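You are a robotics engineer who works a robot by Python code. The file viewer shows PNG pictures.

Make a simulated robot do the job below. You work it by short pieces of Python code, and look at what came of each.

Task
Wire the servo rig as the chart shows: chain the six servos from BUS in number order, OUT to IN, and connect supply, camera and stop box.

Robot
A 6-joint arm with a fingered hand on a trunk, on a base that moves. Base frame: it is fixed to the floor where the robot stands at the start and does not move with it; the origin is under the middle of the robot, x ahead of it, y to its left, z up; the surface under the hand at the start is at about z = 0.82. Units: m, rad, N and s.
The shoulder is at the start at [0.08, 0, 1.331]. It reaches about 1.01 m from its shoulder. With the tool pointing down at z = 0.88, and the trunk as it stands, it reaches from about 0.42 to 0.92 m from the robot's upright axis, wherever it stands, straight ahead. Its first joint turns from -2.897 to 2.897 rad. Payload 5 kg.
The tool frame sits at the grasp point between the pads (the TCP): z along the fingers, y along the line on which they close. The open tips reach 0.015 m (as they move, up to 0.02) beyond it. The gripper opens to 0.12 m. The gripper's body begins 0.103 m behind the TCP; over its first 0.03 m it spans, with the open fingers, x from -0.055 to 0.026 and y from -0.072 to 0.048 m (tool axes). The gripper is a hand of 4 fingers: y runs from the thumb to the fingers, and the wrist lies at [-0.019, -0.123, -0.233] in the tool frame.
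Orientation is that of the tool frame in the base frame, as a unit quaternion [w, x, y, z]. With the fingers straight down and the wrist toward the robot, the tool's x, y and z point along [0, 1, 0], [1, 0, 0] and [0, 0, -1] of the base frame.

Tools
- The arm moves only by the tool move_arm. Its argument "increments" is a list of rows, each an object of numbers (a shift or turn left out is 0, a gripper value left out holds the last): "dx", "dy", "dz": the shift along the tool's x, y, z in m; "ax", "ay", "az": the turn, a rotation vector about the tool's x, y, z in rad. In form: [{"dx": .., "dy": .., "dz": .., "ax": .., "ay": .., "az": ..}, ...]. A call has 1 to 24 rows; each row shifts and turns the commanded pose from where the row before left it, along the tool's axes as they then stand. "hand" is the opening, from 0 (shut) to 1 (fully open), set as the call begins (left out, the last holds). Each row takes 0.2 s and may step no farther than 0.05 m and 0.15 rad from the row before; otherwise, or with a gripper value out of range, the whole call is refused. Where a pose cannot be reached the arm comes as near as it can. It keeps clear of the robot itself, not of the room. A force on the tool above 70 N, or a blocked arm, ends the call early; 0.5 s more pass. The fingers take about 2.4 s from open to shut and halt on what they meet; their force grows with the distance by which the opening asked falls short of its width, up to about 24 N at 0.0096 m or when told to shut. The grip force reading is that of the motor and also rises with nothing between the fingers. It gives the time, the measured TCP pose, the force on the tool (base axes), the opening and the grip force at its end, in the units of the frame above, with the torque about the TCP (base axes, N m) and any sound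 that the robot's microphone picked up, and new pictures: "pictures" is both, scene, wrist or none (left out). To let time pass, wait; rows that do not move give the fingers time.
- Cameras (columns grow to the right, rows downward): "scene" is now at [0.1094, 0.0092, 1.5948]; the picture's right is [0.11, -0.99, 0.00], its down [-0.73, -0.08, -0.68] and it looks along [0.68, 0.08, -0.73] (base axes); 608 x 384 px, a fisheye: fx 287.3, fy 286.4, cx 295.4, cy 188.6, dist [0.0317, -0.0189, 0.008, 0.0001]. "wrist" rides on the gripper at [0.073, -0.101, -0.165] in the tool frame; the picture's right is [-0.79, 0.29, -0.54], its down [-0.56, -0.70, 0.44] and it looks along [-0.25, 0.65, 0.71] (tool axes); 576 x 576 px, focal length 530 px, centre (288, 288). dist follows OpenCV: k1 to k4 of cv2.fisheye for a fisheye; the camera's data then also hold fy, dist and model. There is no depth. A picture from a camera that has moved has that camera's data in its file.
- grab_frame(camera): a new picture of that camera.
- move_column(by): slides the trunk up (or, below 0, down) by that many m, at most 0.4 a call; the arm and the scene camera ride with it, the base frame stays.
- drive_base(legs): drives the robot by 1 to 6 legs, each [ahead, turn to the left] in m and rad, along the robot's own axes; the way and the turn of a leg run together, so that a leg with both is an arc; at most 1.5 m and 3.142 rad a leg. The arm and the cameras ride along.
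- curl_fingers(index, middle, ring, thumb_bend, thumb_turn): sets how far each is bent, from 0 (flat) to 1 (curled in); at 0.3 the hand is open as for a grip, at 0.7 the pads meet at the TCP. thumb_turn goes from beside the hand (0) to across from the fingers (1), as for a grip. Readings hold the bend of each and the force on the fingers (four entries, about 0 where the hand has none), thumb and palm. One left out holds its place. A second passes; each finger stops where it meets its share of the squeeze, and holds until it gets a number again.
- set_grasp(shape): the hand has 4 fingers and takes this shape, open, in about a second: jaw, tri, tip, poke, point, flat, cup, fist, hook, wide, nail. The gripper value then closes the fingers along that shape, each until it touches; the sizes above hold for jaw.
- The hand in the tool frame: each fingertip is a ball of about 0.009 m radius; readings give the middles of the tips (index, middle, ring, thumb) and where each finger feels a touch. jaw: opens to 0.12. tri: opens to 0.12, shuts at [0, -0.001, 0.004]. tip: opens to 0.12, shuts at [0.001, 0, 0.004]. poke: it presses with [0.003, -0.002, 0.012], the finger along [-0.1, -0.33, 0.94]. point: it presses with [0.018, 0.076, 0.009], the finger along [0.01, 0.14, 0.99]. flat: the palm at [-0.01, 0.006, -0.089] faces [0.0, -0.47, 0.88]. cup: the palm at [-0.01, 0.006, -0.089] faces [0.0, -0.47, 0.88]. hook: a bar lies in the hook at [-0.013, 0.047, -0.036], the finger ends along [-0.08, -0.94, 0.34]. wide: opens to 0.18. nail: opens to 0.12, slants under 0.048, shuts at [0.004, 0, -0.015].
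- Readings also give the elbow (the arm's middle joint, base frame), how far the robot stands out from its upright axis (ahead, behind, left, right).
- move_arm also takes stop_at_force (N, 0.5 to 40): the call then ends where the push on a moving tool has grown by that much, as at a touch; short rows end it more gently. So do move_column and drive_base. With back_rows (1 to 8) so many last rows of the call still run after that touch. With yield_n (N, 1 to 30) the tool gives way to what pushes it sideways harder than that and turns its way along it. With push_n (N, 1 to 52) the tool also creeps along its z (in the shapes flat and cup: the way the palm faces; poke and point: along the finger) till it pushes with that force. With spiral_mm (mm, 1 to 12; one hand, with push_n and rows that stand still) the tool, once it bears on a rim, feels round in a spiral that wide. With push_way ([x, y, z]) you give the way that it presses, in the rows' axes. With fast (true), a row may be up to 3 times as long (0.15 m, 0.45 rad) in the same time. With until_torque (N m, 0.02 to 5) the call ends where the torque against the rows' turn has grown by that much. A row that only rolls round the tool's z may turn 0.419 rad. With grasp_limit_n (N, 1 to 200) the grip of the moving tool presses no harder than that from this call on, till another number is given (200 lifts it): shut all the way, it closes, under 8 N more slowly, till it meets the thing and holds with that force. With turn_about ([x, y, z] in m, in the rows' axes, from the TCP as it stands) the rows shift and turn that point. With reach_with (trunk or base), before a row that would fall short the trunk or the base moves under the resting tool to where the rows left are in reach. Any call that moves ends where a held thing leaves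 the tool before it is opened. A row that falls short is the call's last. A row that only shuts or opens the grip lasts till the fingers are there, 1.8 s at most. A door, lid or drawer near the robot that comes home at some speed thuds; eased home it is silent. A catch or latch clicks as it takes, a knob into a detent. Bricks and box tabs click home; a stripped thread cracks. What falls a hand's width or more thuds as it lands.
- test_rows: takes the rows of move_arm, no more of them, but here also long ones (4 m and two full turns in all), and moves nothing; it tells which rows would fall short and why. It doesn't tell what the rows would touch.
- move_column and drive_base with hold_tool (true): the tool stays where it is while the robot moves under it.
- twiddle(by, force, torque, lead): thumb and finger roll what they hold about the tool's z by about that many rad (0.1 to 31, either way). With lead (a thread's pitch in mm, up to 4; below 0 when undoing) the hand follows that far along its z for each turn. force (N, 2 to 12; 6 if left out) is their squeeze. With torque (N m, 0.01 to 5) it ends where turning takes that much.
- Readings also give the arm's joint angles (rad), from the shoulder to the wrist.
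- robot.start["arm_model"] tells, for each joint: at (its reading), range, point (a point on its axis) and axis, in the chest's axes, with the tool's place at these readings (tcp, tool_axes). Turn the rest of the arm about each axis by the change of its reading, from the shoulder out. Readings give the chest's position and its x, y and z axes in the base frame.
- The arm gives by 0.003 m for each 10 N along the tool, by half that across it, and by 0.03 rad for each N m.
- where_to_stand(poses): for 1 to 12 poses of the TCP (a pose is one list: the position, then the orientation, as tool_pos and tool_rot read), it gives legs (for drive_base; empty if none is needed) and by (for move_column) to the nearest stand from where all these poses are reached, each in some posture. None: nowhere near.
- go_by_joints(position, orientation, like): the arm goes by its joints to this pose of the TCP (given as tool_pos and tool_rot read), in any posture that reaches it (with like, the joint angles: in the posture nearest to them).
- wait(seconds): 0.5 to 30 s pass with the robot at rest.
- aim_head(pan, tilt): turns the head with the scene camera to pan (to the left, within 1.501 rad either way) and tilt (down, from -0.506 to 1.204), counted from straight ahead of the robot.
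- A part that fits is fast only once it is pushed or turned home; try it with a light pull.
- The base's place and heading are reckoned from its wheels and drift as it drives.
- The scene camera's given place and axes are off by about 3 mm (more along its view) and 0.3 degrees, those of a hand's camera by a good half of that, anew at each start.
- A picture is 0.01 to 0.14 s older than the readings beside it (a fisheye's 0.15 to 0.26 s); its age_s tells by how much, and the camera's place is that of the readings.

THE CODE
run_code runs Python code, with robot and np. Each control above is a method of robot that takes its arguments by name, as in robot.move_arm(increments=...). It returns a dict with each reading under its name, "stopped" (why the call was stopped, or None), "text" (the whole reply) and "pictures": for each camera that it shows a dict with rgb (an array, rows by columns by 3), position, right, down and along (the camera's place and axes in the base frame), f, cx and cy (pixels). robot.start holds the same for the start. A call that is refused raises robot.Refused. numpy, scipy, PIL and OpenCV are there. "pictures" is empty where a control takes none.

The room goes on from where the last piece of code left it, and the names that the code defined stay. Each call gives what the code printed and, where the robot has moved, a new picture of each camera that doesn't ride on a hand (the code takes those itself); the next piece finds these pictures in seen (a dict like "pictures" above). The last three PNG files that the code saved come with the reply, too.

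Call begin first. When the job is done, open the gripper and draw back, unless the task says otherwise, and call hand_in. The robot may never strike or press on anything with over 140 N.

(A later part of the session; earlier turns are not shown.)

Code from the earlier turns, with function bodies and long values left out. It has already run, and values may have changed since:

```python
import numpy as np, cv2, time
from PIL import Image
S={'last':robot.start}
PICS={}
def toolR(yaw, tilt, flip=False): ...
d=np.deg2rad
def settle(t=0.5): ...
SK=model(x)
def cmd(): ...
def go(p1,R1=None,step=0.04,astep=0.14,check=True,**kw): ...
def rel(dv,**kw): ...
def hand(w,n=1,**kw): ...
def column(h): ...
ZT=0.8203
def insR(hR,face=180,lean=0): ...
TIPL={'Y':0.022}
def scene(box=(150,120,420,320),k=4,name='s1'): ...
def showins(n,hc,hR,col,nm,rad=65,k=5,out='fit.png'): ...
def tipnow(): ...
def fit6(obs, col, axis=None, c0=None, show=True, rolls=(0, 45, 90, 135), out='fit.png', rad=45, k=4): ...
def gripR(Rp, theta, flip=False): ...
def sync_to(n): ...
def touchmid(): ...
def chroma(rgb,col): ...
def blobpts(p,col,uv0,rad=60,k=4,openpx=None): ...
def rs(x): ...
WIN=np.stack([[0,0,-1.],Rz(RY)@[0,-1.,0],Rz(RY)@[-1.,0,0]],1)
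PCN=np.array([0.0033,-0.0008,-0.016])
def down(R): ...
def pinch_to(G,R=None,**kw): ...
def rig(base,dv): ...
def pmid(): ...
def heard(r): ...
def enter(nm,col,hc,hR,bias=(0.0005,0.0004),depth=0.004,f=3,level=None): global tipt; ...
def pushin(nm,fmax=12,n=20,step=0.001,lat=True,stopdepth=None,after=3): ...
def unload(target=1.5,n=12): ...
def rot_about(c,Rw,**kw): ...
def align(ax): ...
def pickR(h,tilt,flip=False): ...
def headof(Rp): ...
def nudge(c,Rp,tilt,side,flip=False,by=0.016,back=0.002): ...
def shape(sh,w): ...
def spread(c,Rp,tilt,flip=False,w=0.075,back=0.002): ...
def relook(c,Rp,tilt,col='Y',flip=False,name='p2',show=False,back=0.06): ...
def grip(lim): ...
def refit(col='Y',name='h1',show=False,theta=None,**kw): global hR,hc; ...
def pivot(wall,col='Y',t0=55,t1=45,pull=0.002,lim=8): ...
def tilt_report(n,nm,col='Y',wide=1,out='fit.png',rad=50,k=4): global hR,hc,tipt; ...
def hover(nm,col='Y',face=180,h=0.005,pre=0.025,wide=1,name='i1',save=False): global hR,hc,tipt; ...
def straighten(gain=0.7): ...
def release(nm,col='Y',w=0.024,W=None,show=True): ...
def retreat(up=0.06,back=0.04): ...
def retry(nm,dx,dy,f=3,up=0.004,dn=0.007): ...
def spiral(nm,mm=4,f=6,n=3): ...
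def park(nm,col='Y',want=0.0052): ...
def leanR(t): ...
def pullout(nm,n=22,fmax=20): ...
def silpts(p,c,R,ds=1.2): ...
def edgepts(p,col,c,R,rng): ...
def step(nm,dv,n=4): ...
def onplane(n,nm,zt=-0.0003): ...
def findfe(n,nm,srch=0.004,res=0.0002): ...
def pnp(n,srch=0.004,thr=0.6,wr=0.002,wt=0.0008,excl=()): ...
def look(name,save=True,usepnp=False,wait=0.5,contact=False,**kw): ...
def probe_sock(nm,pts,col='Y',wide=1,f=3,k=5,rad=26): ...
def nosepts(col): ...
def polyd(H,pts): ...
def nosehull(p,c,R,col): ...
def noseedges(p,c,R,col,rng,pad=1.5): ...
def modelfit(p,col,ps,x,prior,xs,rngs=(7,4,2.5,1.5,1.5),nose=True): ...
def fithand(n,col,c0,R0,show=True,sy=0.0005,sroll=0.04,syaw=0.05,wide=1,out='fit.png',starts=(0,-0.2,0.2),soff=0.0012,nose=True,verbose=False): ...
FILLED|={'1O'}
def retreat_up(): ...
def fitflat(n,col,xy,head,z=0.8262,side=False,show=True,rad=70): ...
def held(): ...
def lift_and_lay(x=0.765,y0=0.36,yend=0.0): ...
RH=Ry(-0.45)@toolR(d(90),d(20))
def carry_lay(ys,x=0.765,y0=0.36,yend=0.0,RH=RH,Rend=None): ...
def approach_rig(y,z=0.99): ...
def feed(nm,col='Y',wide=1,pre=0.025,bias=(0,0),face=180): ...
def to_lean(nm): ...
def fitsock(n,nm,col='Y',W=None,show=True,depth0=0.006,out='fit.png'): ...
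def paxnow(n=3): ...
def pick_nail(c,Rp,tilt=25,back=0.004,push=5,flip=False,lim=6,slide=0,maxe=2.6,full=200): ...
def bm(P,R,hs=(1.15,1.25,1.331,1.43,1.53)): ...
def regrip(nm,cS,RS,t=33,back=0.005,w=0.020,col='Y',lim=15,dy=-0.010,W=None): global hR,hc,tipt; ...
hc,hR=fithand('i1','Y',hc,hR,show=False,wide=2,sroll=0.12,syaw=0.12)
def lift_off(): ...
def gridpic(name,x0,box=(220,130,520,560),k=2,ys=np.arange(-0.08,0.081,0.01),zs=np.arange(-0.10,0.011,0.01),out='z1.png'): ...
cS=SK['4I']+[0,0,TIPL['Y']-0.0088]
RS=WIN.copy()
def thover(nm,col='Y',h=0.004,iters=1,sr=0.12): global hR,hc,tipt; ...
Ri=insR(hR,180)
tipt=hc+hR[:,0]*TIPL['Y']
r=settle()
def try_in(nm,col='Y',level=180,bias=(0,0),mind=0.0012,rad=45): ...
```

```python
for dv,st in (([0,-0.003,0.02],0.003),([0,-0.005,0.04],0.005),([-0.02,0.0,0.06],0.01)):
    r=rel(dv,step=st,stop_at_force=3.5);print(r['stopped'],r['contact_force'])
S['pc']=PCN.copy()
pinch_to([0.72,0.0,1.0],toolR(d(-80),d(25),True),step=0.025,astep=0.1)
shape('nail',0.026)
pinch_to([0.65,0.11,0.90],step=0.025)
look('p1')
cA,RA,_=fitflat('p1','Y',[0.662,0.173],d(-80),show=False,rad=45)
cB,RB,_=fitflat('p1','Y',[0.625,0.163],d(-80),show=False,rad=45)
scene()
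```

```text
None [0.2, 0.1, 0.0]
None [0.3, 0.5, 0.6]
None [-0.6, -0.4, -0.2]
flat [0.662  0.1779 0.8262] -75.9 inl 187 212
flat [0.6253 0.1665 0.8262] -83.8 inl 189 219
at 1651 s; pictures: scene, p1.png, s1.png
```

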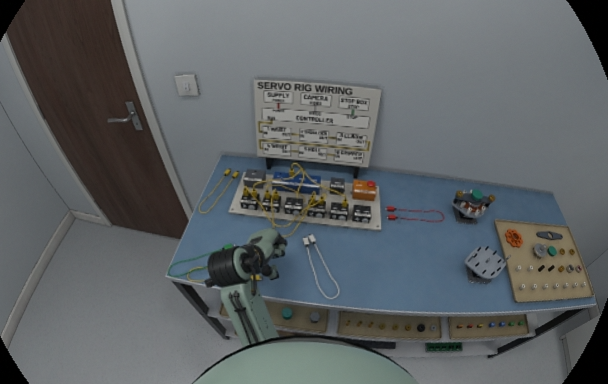

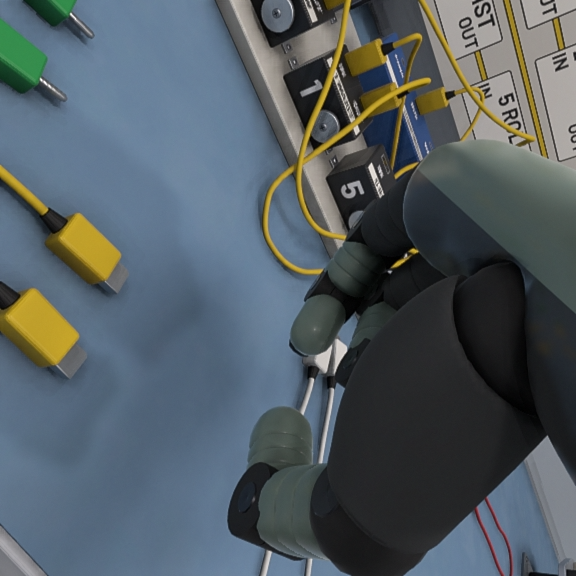

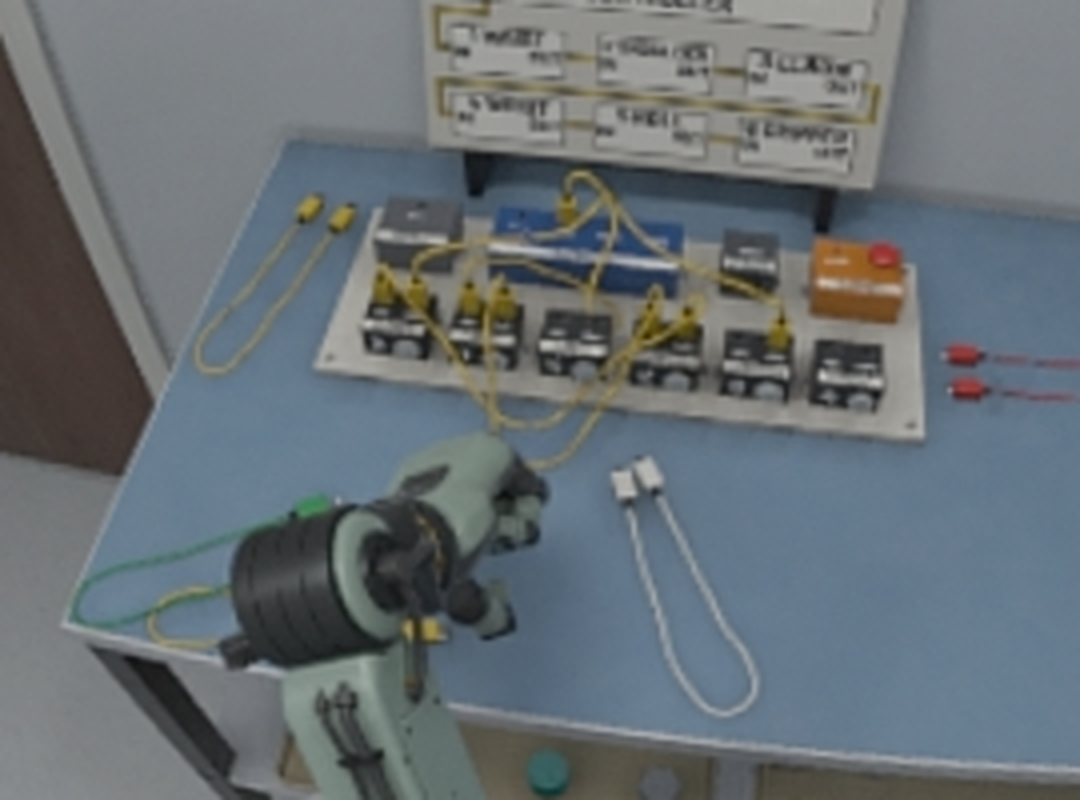

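```python
cB,RB=relook(cB,RB,15,flip=True,back=0.045)
spread(cB,RB,15,flip=True,w=0.088)
cA,RA=relook(cB+[0.068,0.015,0],RA,15,flip=True,show=True,back=0.045)
```

```text
flat [0.6255 0.166  0.8262] -83.7 inl 196 221
spread [0.1, 0.0, 0.0, 0.1, 0.1, 0.0] [-0.8, -0.9, -0.4]
flat [0.6923 0.1864 0.8262] -61.9 inl 191 229
at 1672 s; pictures: scene, p2.png, fit.png
```

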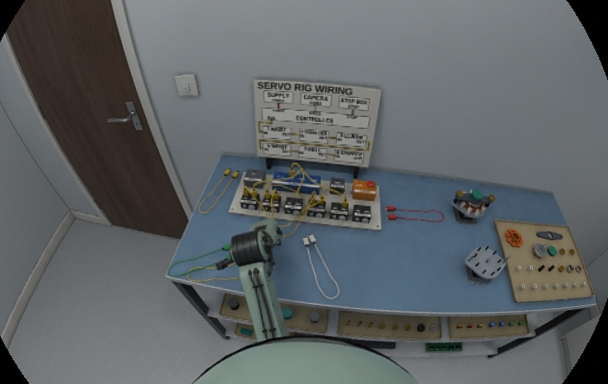

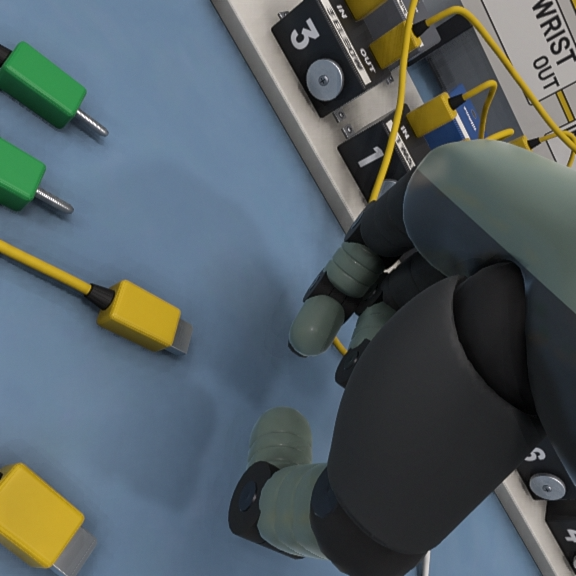

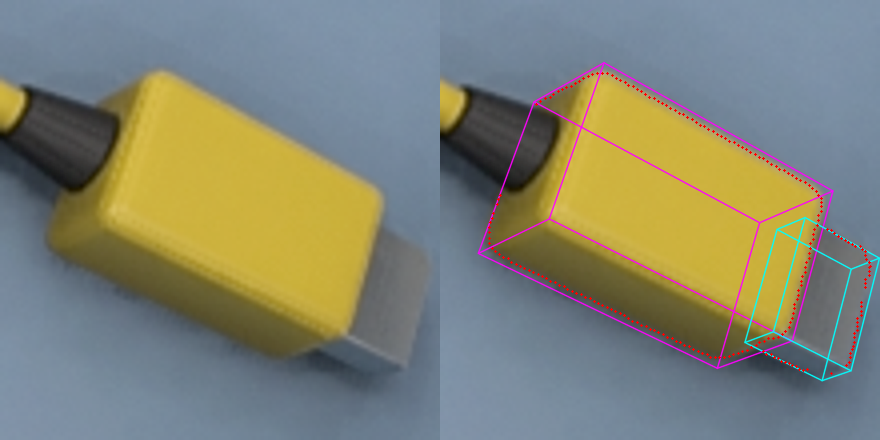

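```python
hc,hR=pick_nail(cA,RA,15,back=0.002,flip=True);S['off']=0.0035
G=cmd()[0]+cmd()[1]@S['pc'];print(G)
pinch_to([0.695,0.12,0.852],toolR(d(-75),d(15),True),step=0.008,astep=0.04);held()
pinch_to([0.69,0.02,0.865],step=0.01);held()
pinch_to([0.69,-0.08,0.865],step=0.01);held()
scene()
```

```text
t 1675.8 pos [0.6949, 0.1832, 0.8154] F [0.0, -0.2, 0.6] M [-0.01, -0.02, 0.0] w 0.0262 ff [0.2, 0.0, 0.0, 0.0, 0.0, 0.0] stopped stopped in row 10: the force on the tool changed by as much as was asked; the commanded pose now lies on the row's line, as far along as the tool got
touch at [-0.9  1.  -0.2] None
closed [ 0.3  1.1 -0.2] 0.0132 [8.3, 0.1, 0.0, 0.0, 5.2, 0.0]
lifted 0.0107 [9.2, 0.0, 0.0, 0.0, 9.1, 0.0] [[0.0023, 0.0075, -0.0119], None, None, [0.0022, -0.0087, -0.015]]
[0.6915 0.1891 0.8423]
at 1689 s; pictures: scene, s1.png
```

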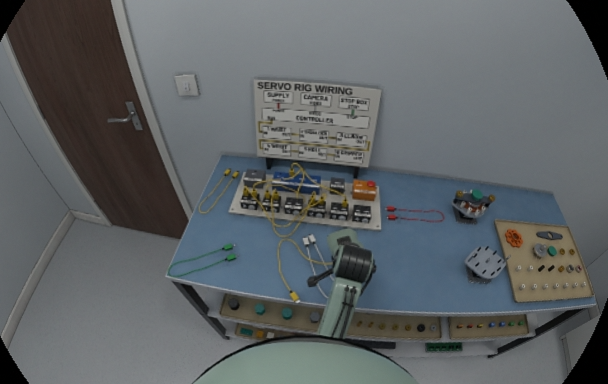

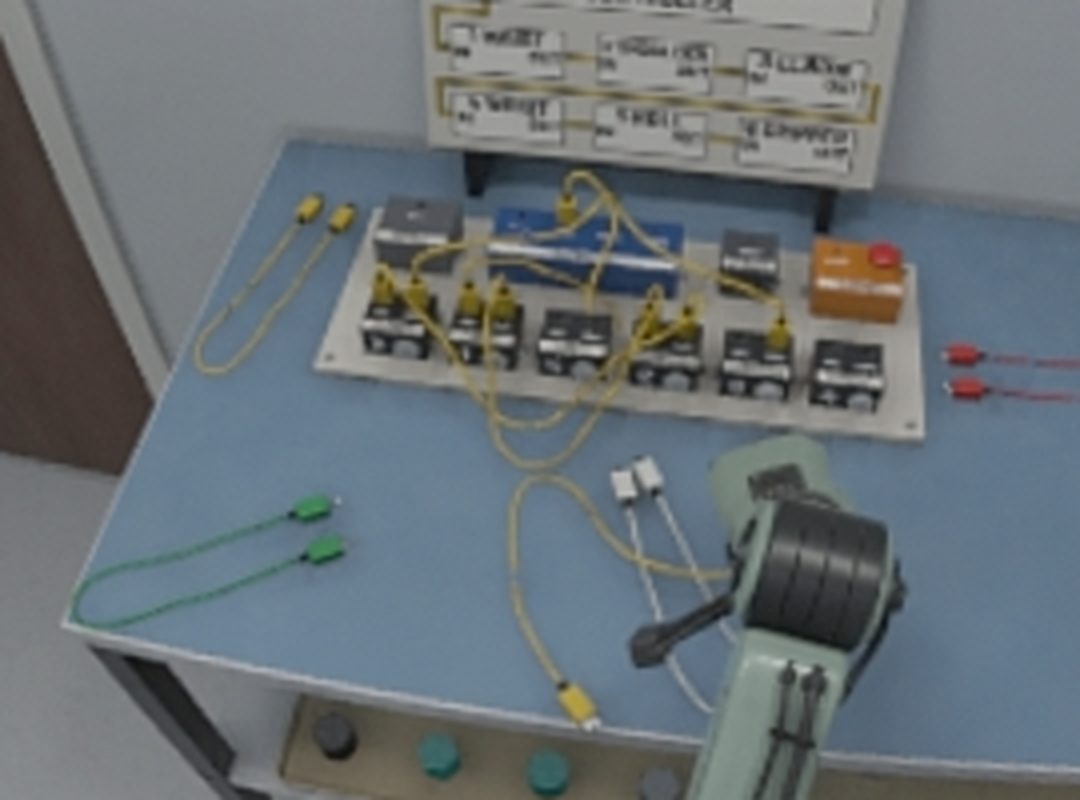

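```python
print(np.round(RH,2))
for x in (0.70,0.72,0.75):
  for y in (-0.08,0.05,0.2):
    o=[]
    for z,R in ((1.33,RH),(1.27,toolR(d(90),d(20))),(1.27,RH),(1.2,toolR(d(90),d(10)))):
        o.append(bm(np.array([x,y,z])-R@S['pc'],R,hs=(1.55,))[0])
    print(x,y,o)
```

```text
[[-0.15  0.9   0.41]
 [ 0.94 -0.    0.34]
 [ 0.31  0.43 -0.85]]
0.7 -0.08 [np.float64(0.09), np.int64(-1), np.float64(0.16), np.float64(0.09)]
0.7 0.05 [np.int64(-1), np.int64(-1), np.float64(0.02), np.float64(0.13)]
0.7 0.2 [np.int64(-1), np.float64(0.02), np.float64(0.07), np.float64(0.16)]
0.72 -0.08 [np.float64(0.14), np.int64(-1), np.float64(0.2), np.float64(0.11)]
0.72 0.05 [np.float64(0.0), np.int64(-1), np.float64(0.07), np.float64(0.14)]
0.72 0.2 [np.float64(0.04), np.float64(0.05), np.float64(0.12), np.float64(0.18)]
0.75 -0.08 [np.float64(0.21), np.float64(0.01), np.float64(0.28), np.float64(0.15)]
0.75 0.05 [np.float64(0.09), np.float64(0.03), np.float64(0.15), np.float64(0.18)]
0.75 0.2 [np.float64(0.13), np.float64(0.09), np.float64(0.19), np.float64(0.21)]
at 1689 s; pictures: none, as the robot has not moved
```

```python
pinch_to([0.75,-0.05,0.97],step=0.012);held();column(1.55)
pinch_to([0.76,0.05,1.13],toolR(d(95),d(5)),step=0.012,astep=0.06);held()
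pinch_to([0.73,0.17,1.22],toolR(d(90),d(10)),step=0.012,astep=0.06);held()
pinch_to([0.72,0.18,1.28],RH,step=0.01,astep=0.05);settle(2);held()
scene((200,180,400,340),6)
```

```text
at 1707 s; pictures: scene, s1.png
```

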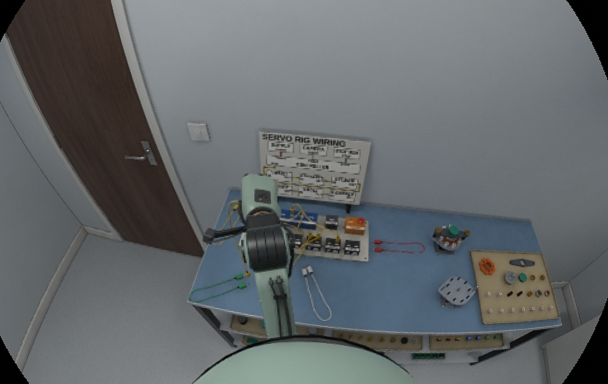

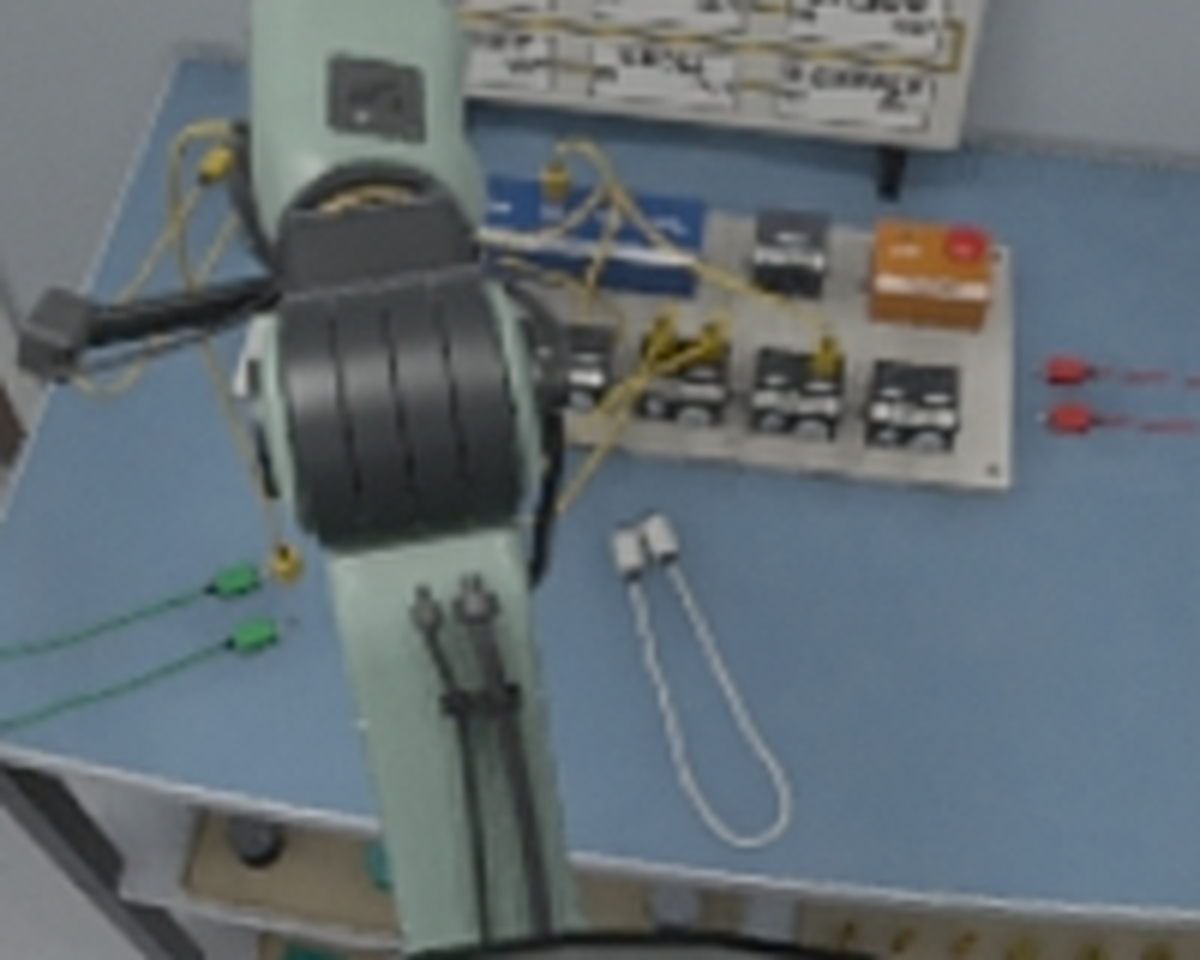

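```python
pinch_to([0.705,0.15,1.23],toolR(d(90),d(10)),step=0.008,astep=0.04);settle(1)
for (y,z) in [(0.11,1.20),(0.04,1.16),(-0.04,1.10),(-0.12,1.02),(-0.17,0.94)]: pinch_to([0.705,y,z],step=0.012)
held();column(1.331)
pinch_to([0.705,-0.2,0.87],toolR(d(-90),d(15),True),step=0.012,astep=0.06);held()
scene()
```

```text
at 1727 s; pictures: scene, s1.png
```

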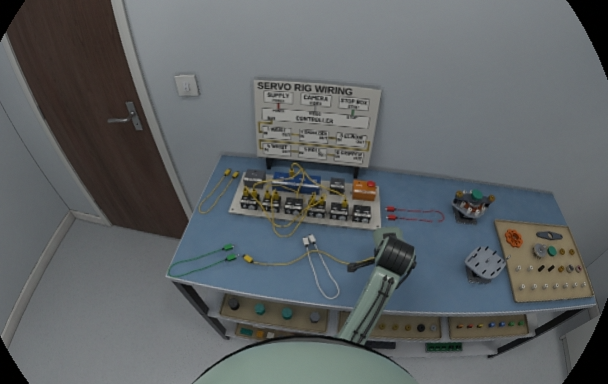

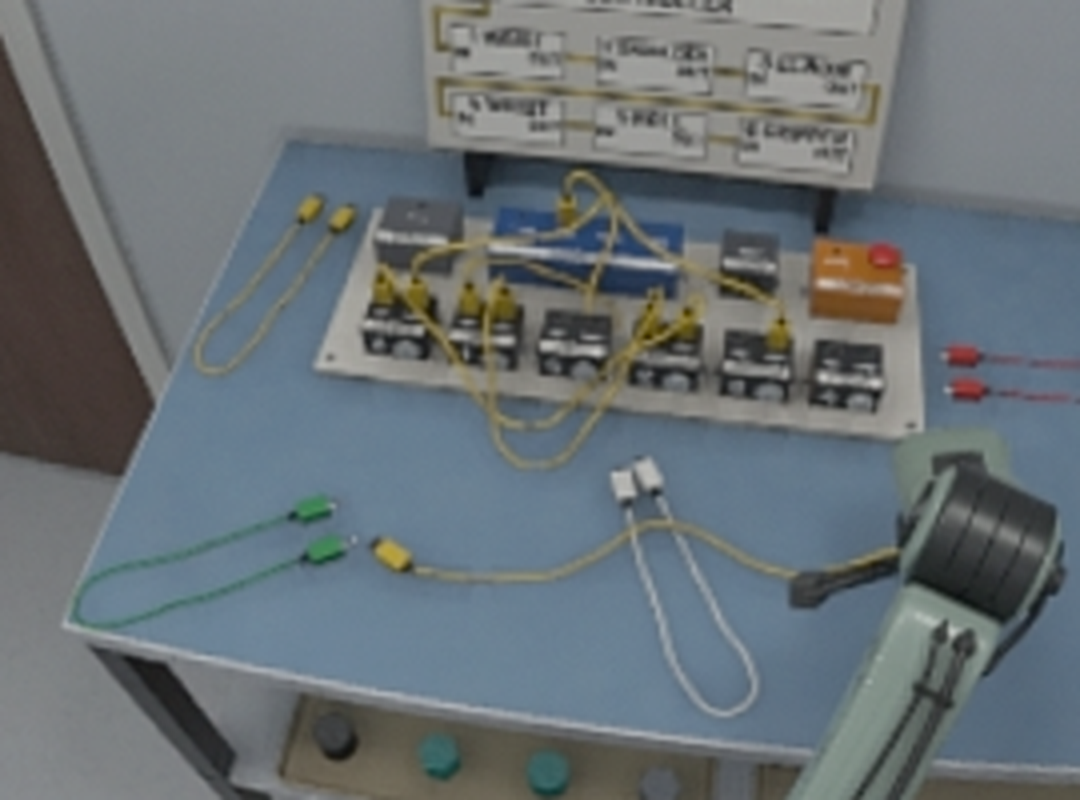

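```python
def setdown(w=0.024):
    G=cmd()[0]+cmd()[1]@S['pc']
    pinch_to([G[0],G[1],ZT+0.022],step=0.008)
    r=pinch_to([G[0],G[1],ZT+0.006],step=0.0015,stop_at_force=3,free=False)
    hand(w,5);rel([0,0,0.05],step=0.012)
pinch_to([0.70,-0.25,0.86],step=0.01);held();setdown();hand(0.026,2)
S['pc']=PCN.copy()
pinch_to([0.70,-0.05,0.94],toolR(d(90),d(15)),step=0.025,astep=0.1)
pinch_to([0.67,0.07,0.89],toolR(d(80),d(22)),step=0.025,astep=0.1)
look('p1');scene()
c,Rp,_=fitflat('p1','Y',[0.685,0.15],d(75),show=True,rad=90)
```

```text
t 1732.8 pos [0.7016, -0.2564, 0.8174] F [-0.5, 1.1, 0.8] M [0.01, -0.04, -0.02] w 0.0087 ff [13.9, 0.1, 0.0, 0.0, 13.3, 0.0] stopped stopped in row 11: the force on the tool changed by as much as was asked; the commanded pose now lies on the row's line, as far along as the tool got
flat [0.6844 0.1634 0.8262] 86.0 inl 174 192
at 1741 s; pictures: scene, p1.png, s1.png, fit.png
```

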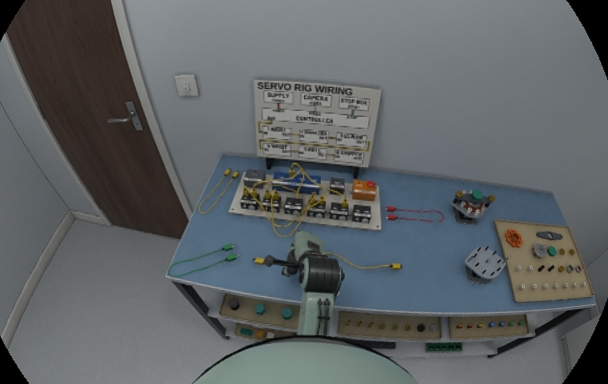

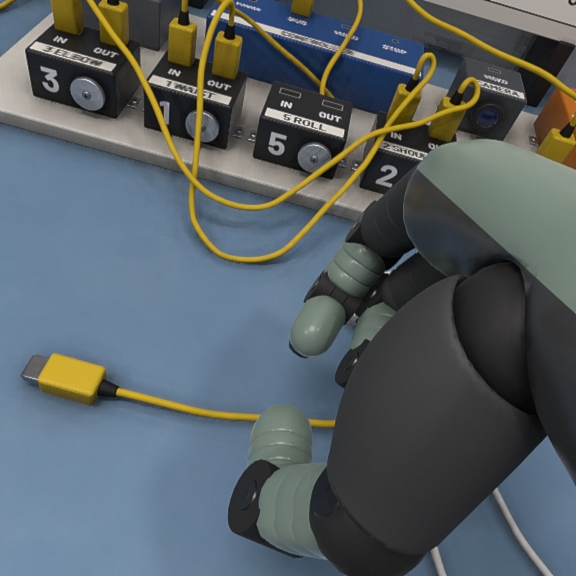

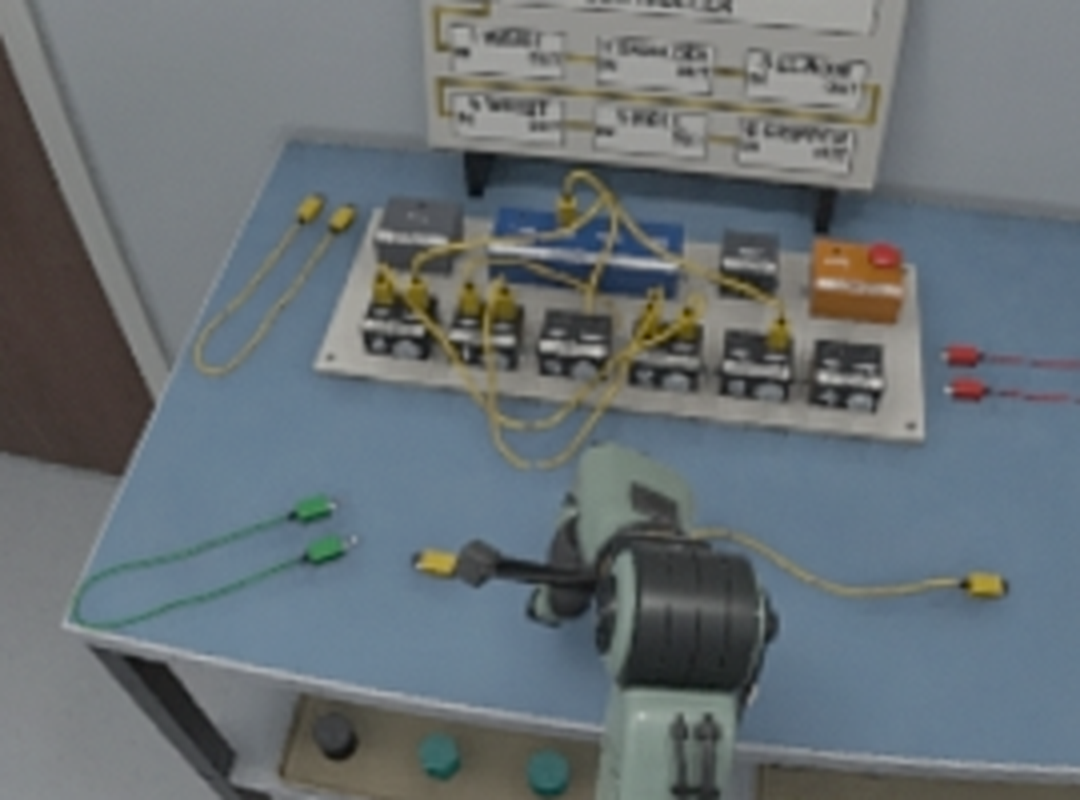

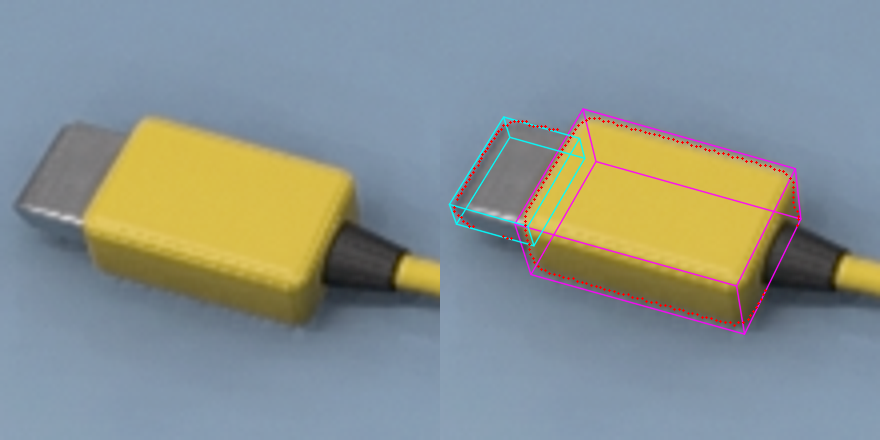

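```python
c,Rp=relook(c,Rp,22)
hc,hR=pick_nail(c,Rp,22,back=0.005);S['off']=0.0035
rel([0,0,0.02],step=0.007)
refit('Y',show=True)
pinch_to([0.73,0.08,0.97],step=0.012);held();column(1.55)
pinch_to([0.75,0.05,1.15],toolR(d(90),d(10)),step=0.012,astep=0.06);held()
pinch_to([0.75,0.05,1.28],RH,step=0.01,astep=0.05);settle(1);held()
pinch_to([0.72,0.22,1.29],step=0.01);settle(2);held()
scene((200,180,400,340),5)
```

```text
flat [0.6836 0.1625 0.8262] 85.9 inl 188 207
t 1747.2 pos [0.6854, 0.1611, 0.8145] F [0.2, 0.9, 1.4] M [0.0, 0.0, -0.01] w 0.0262 ff [0.1, 0.1, 0.0, 0.0, 1.8, 0.0] stopped stopped in row 11: the force on the tool changed by as much as was asked; the commanded pose now lies on the row's line, as far along as the tool got
touch at [0.9 0.8 0.4] [None, None, None, [-0.0024, -0.0195, -0.0075]]
closed [ 0.2  0.5 -0.7] 0.0114 [7.1, 0.0, 0.0, 0.0, 8.2, 0.0]
lifted 0.0105 [9.1, 0.0, 0.0, 0.0, 9.0, 0.1] [[0.0037, 0.0065, -0.0136], None, None, [0.0043, -0.0097, -0.0158]]
hand fit inl 140 / 196 theta 68.7 roll,yaw 0.04 -0.02 pinch in plug [-3.7 -0.6  2.6]
at 1775 s; pictures: scene, fit.png, s1.png
```

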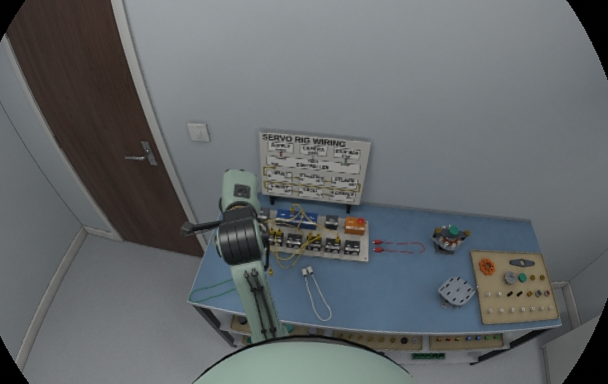

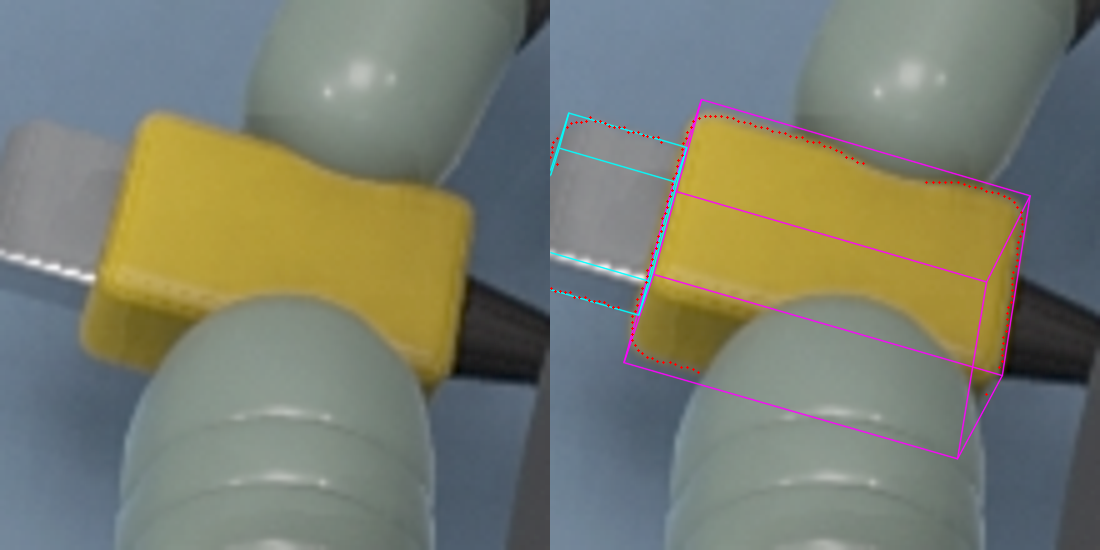

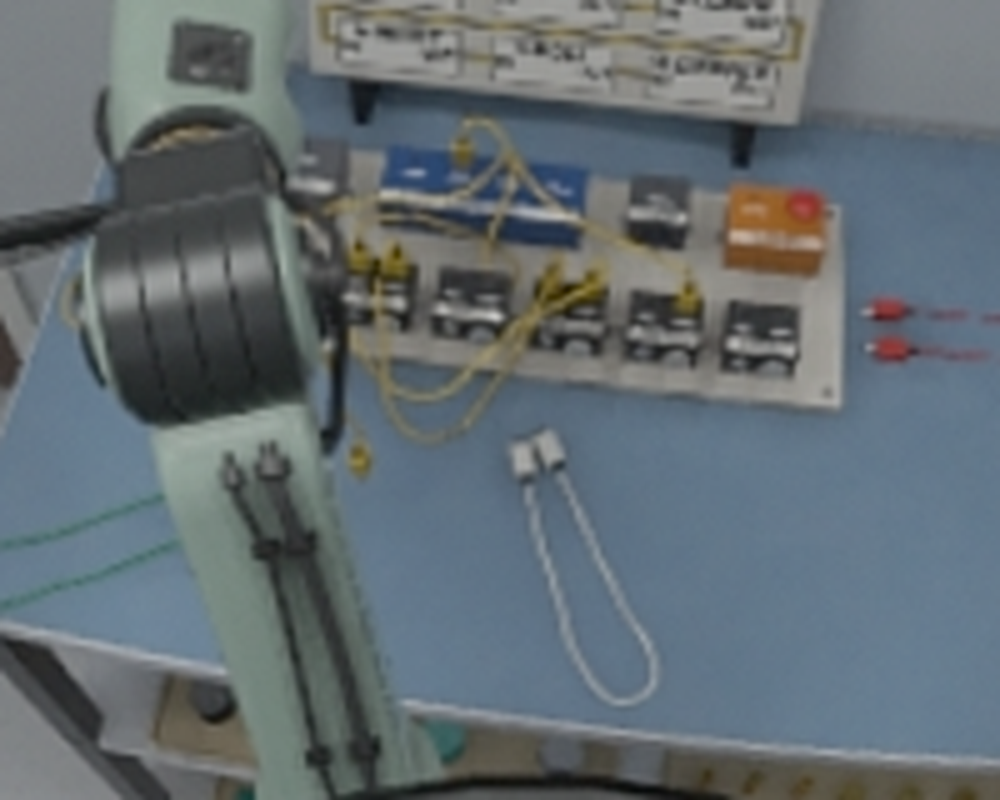

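```python
pinch_to([0.685,0.24,1.24],toolR(d(90),d(10)),step=0.008,astep=0.04);settle(1)
for (x,y,z) in [(0.685,0.20,1.20),(0.685,0.13,1.16),(0.69,0.05,1.11),(0.71,-0.03,1.05),(0.74,-0.10,0.99)]: pinch_to([x,y,z],step=0.012)
held();column(1.331)
pinch_to([0.80,-0.15,0.97],toolR(d(-40),d(25),True),step=0.012,astep=0.08);held()
pinch_to([0.87,-0.165,0.96],toolR(d(-15),d(45),True),step=0.012,astep=0.08);held()
refit('Y',show=True);Image.fromarray(PICS['h1']['rgb']).save('w.png');scene()
```

```text
hand fit inl 142 / 174 theta 68.6 roll,yaw -0.017 0.041 pinch in plug [-3.5 -0.1  3.2]
at 1800 s; pictures: scene, fit.png, w.png, s1.png
```

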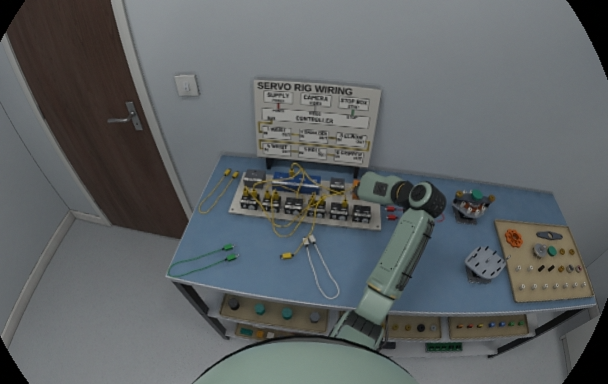

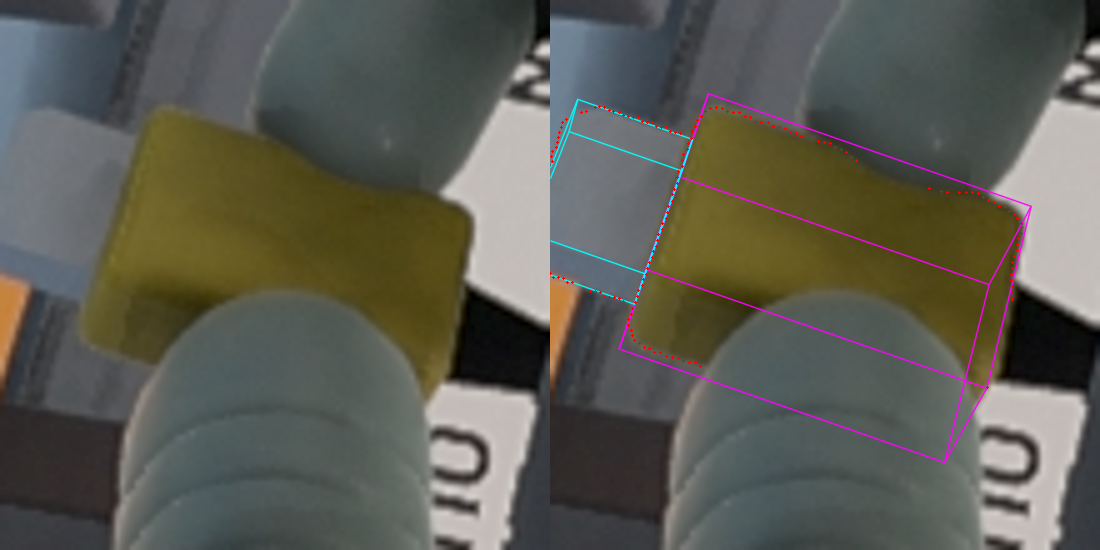

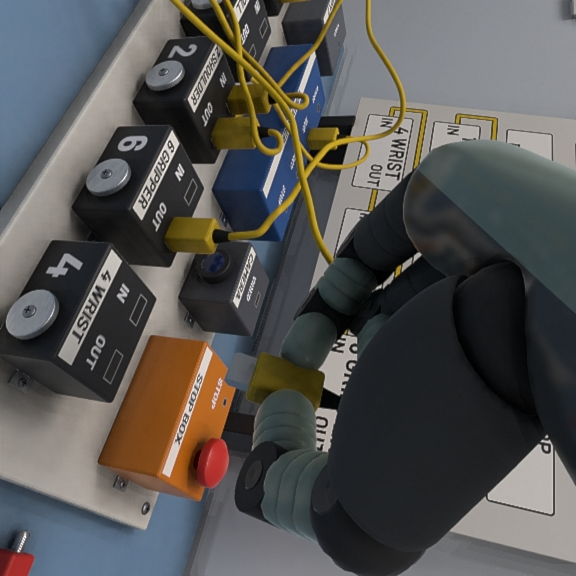

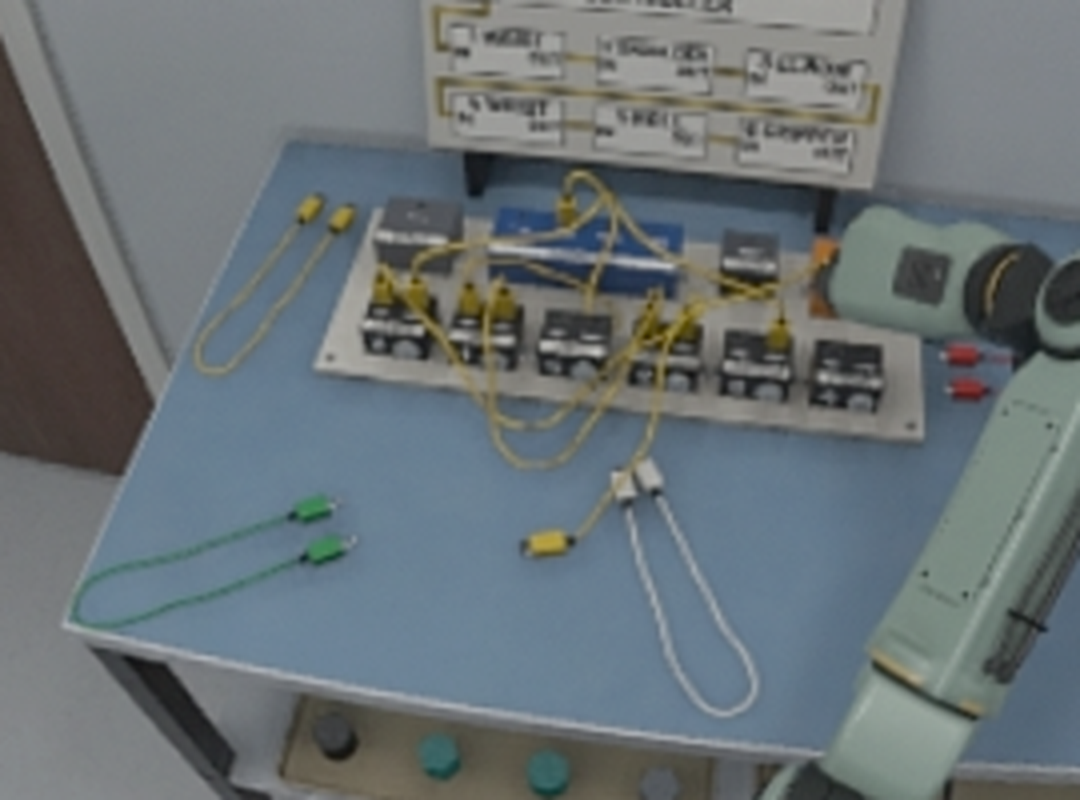

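```python
pivot(rig(SK['4O'],[0.011,-0.003,0]),'Y',t0=55,t1=42)
hover('4O','Y',h=0.004)
Image.fromarray(PICS['i1']['rgb']).save('w.png')
```

```text
hand fit inl 120 / 138 theta 67.6 roll,yaw -0.029 0.002 pinch in plug [-2.7 -0.2  3.9]
pull [1.41, -0.18, 0.03] [4.8, 0.0, 0.0, 0.0, 4.9, 0.1]
turn [1.44, 0.1, 0.02] [5.0, 0.1, 0.0, 0.0, 4.6, 0.0]
hand fit inl 122 / 170 theta 52.1 roll,yaw 0.038 -0.049 pinch in plug [-2.8 -0.6  2.8]
hand fit inl 150 / 175 theta 51.7 roll,yaw -0.006 -0.064 pinch in plug [-2.8 -0.4  3.1]
tip-socket (rig frame, mm) [ 0.08 -0.26  4.63] axis [ 0.005 -0.012 -1.   ] wide [ 0.046 -0.999  0.012]
at 1820 s; pictures: scene, fit.png, z1.png, w.png
```

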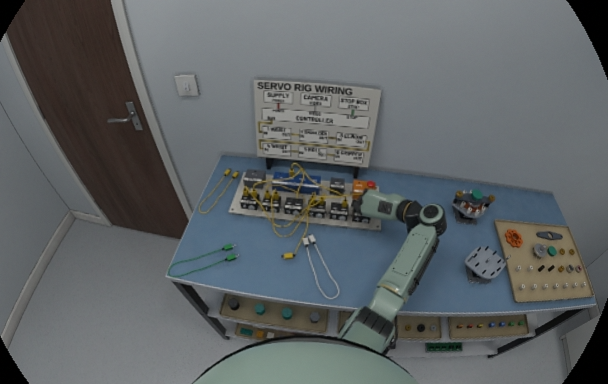

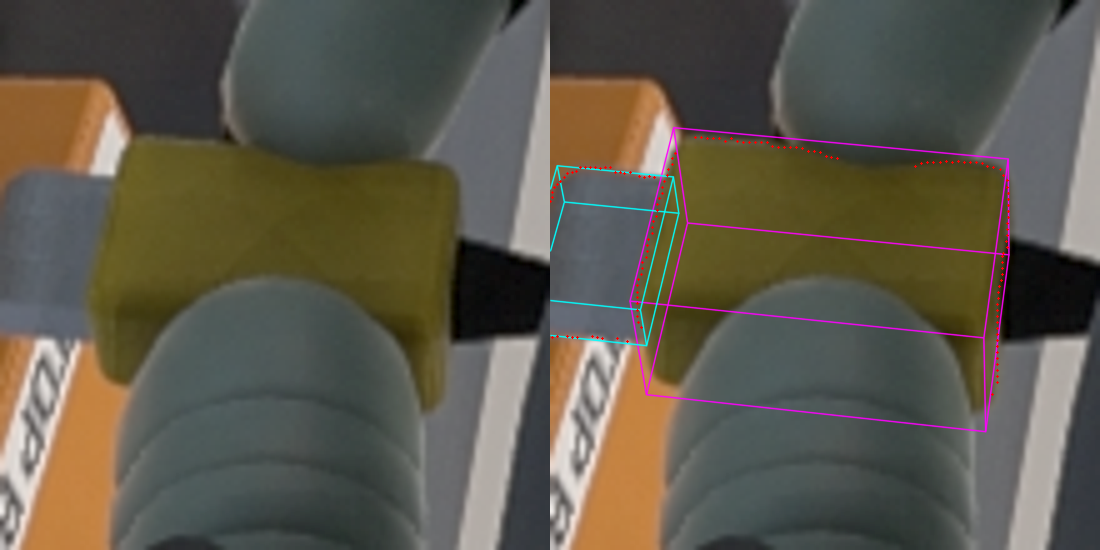

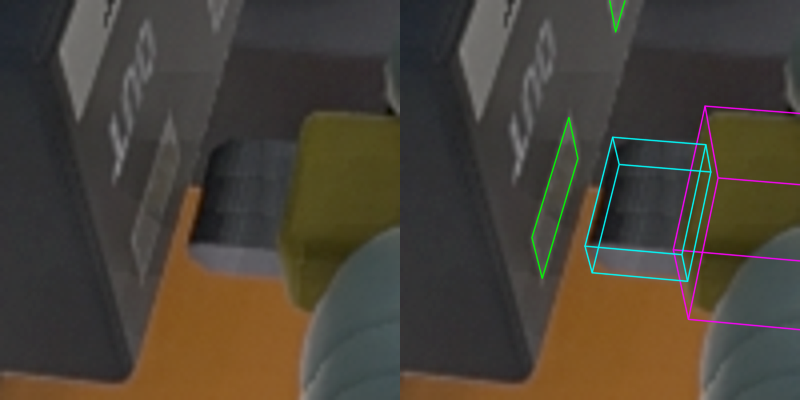

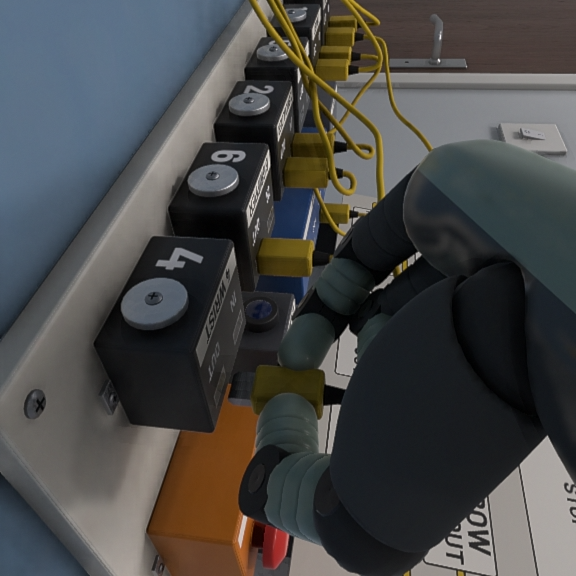

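```python
def park(nm,col='Y',f=6.5,w=0.024):
    pushin(nm,fmax=f,n=8);unload();hand(w,4)
    look('r1',usepnp=True,save=False);sync_to('r1');return fitsock('r1',nm,col,depth0=0.004)
if try_in('4O'):
    cS,RS,dep=park('4O')
```

```text
t 1824.0 pos [0.9, -0.1585, 0.8823] F [-1.5, 0.1, -0.5] M [-0.01, 0.04, 0.01] w 0.0074 ff [16.4, 0.1, 0.0, 0.0, 17.1, 0.0] stopped stopped in row 13: the force on the tool changed by as much as was asked; the commanded pose now lies on the row's line, as far along as the tool got
tip [-0.4  0.5 -2.5] F [-1.5, 0.1, -0.5] None ff [16.4, 0.1, 0.0, 0.0, 17.1, 0.0] w 0.0074 stop True
tip-socket (rig frame, mm) [ 0.62 -0.54 -1.89] axis [ 0.    -0.005 -1.   ] wide [-0.    -1.     0.005]
[-0.93, 0.03, -0.4]
-2.7:(-0.6 0.3 2.0) | -3.0:(-0.7 0.5 3.3) | -2.4:(-1.1 -0.1 4.7) | -3.0:(-0.7 0.2 4.9) | -3.4:(-1.2 0.2 5.5) | -3.5:(-1.8 0.5 5.7) | -5.1:(-0.2 0.5 7.0)
ff [24.0, 0.0, 0.0, 0.0, 23.5, 0.1] stopped None snap False
in socket 4O depth mm 3.8 axis [-0.023 -0.023 -0.999] inl 121 137
at 1836 s; pictures: scene, z1.png, fit.png
```

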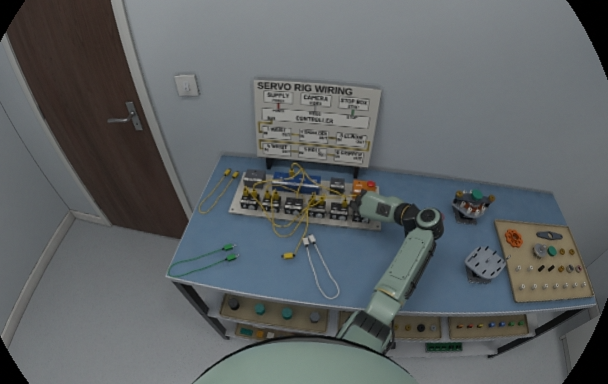

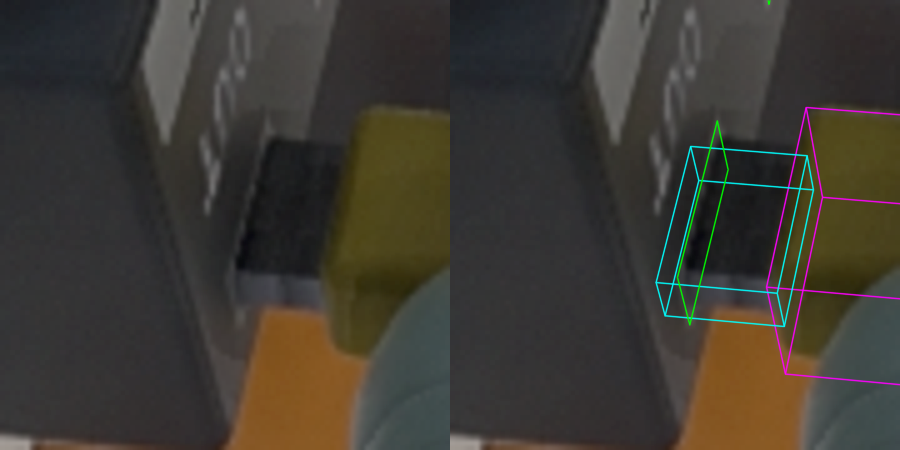

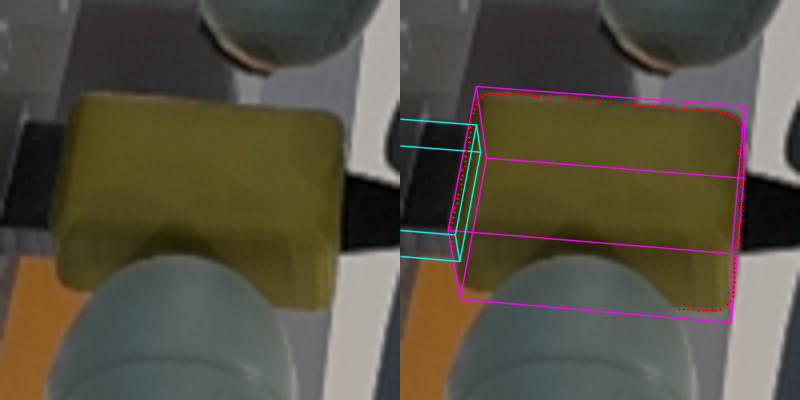

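```python
def to_lean2(nm,col='Y',t=30):
    R=cmd()[1]
    r=rel(-0.03*R[:,2]+[0,0,0.002],step=0.004,stop_at_force=3)
    r=rel([-0.03,-0.01,0.02],step=0.008);rel([-0.01,0,0.08],step=0.02)
    shape('tip',0.022)
    go(rig(SK[nm],[-0.03,0.0,0.14]),leanR(t),step=0.025,astep=0.1)
    go(rig(SK[nm],[-0.005,0.0,0.095]),leanR(t),step=0.01,stop_at_force=3)
    look('g1',usepnp=True);sync_to('g1');return fitsock('g1',nm,col,depth0=0.004,show=True)
cS,RS,dep=to_lean2('4O');scene()
```

```text
in socket 4O depth mm 4.7 axis [-0.04   0.004 -0.999] inl 109 125
at 1852 s; pictures: scene, g1.png, fit.png, s1.png
```

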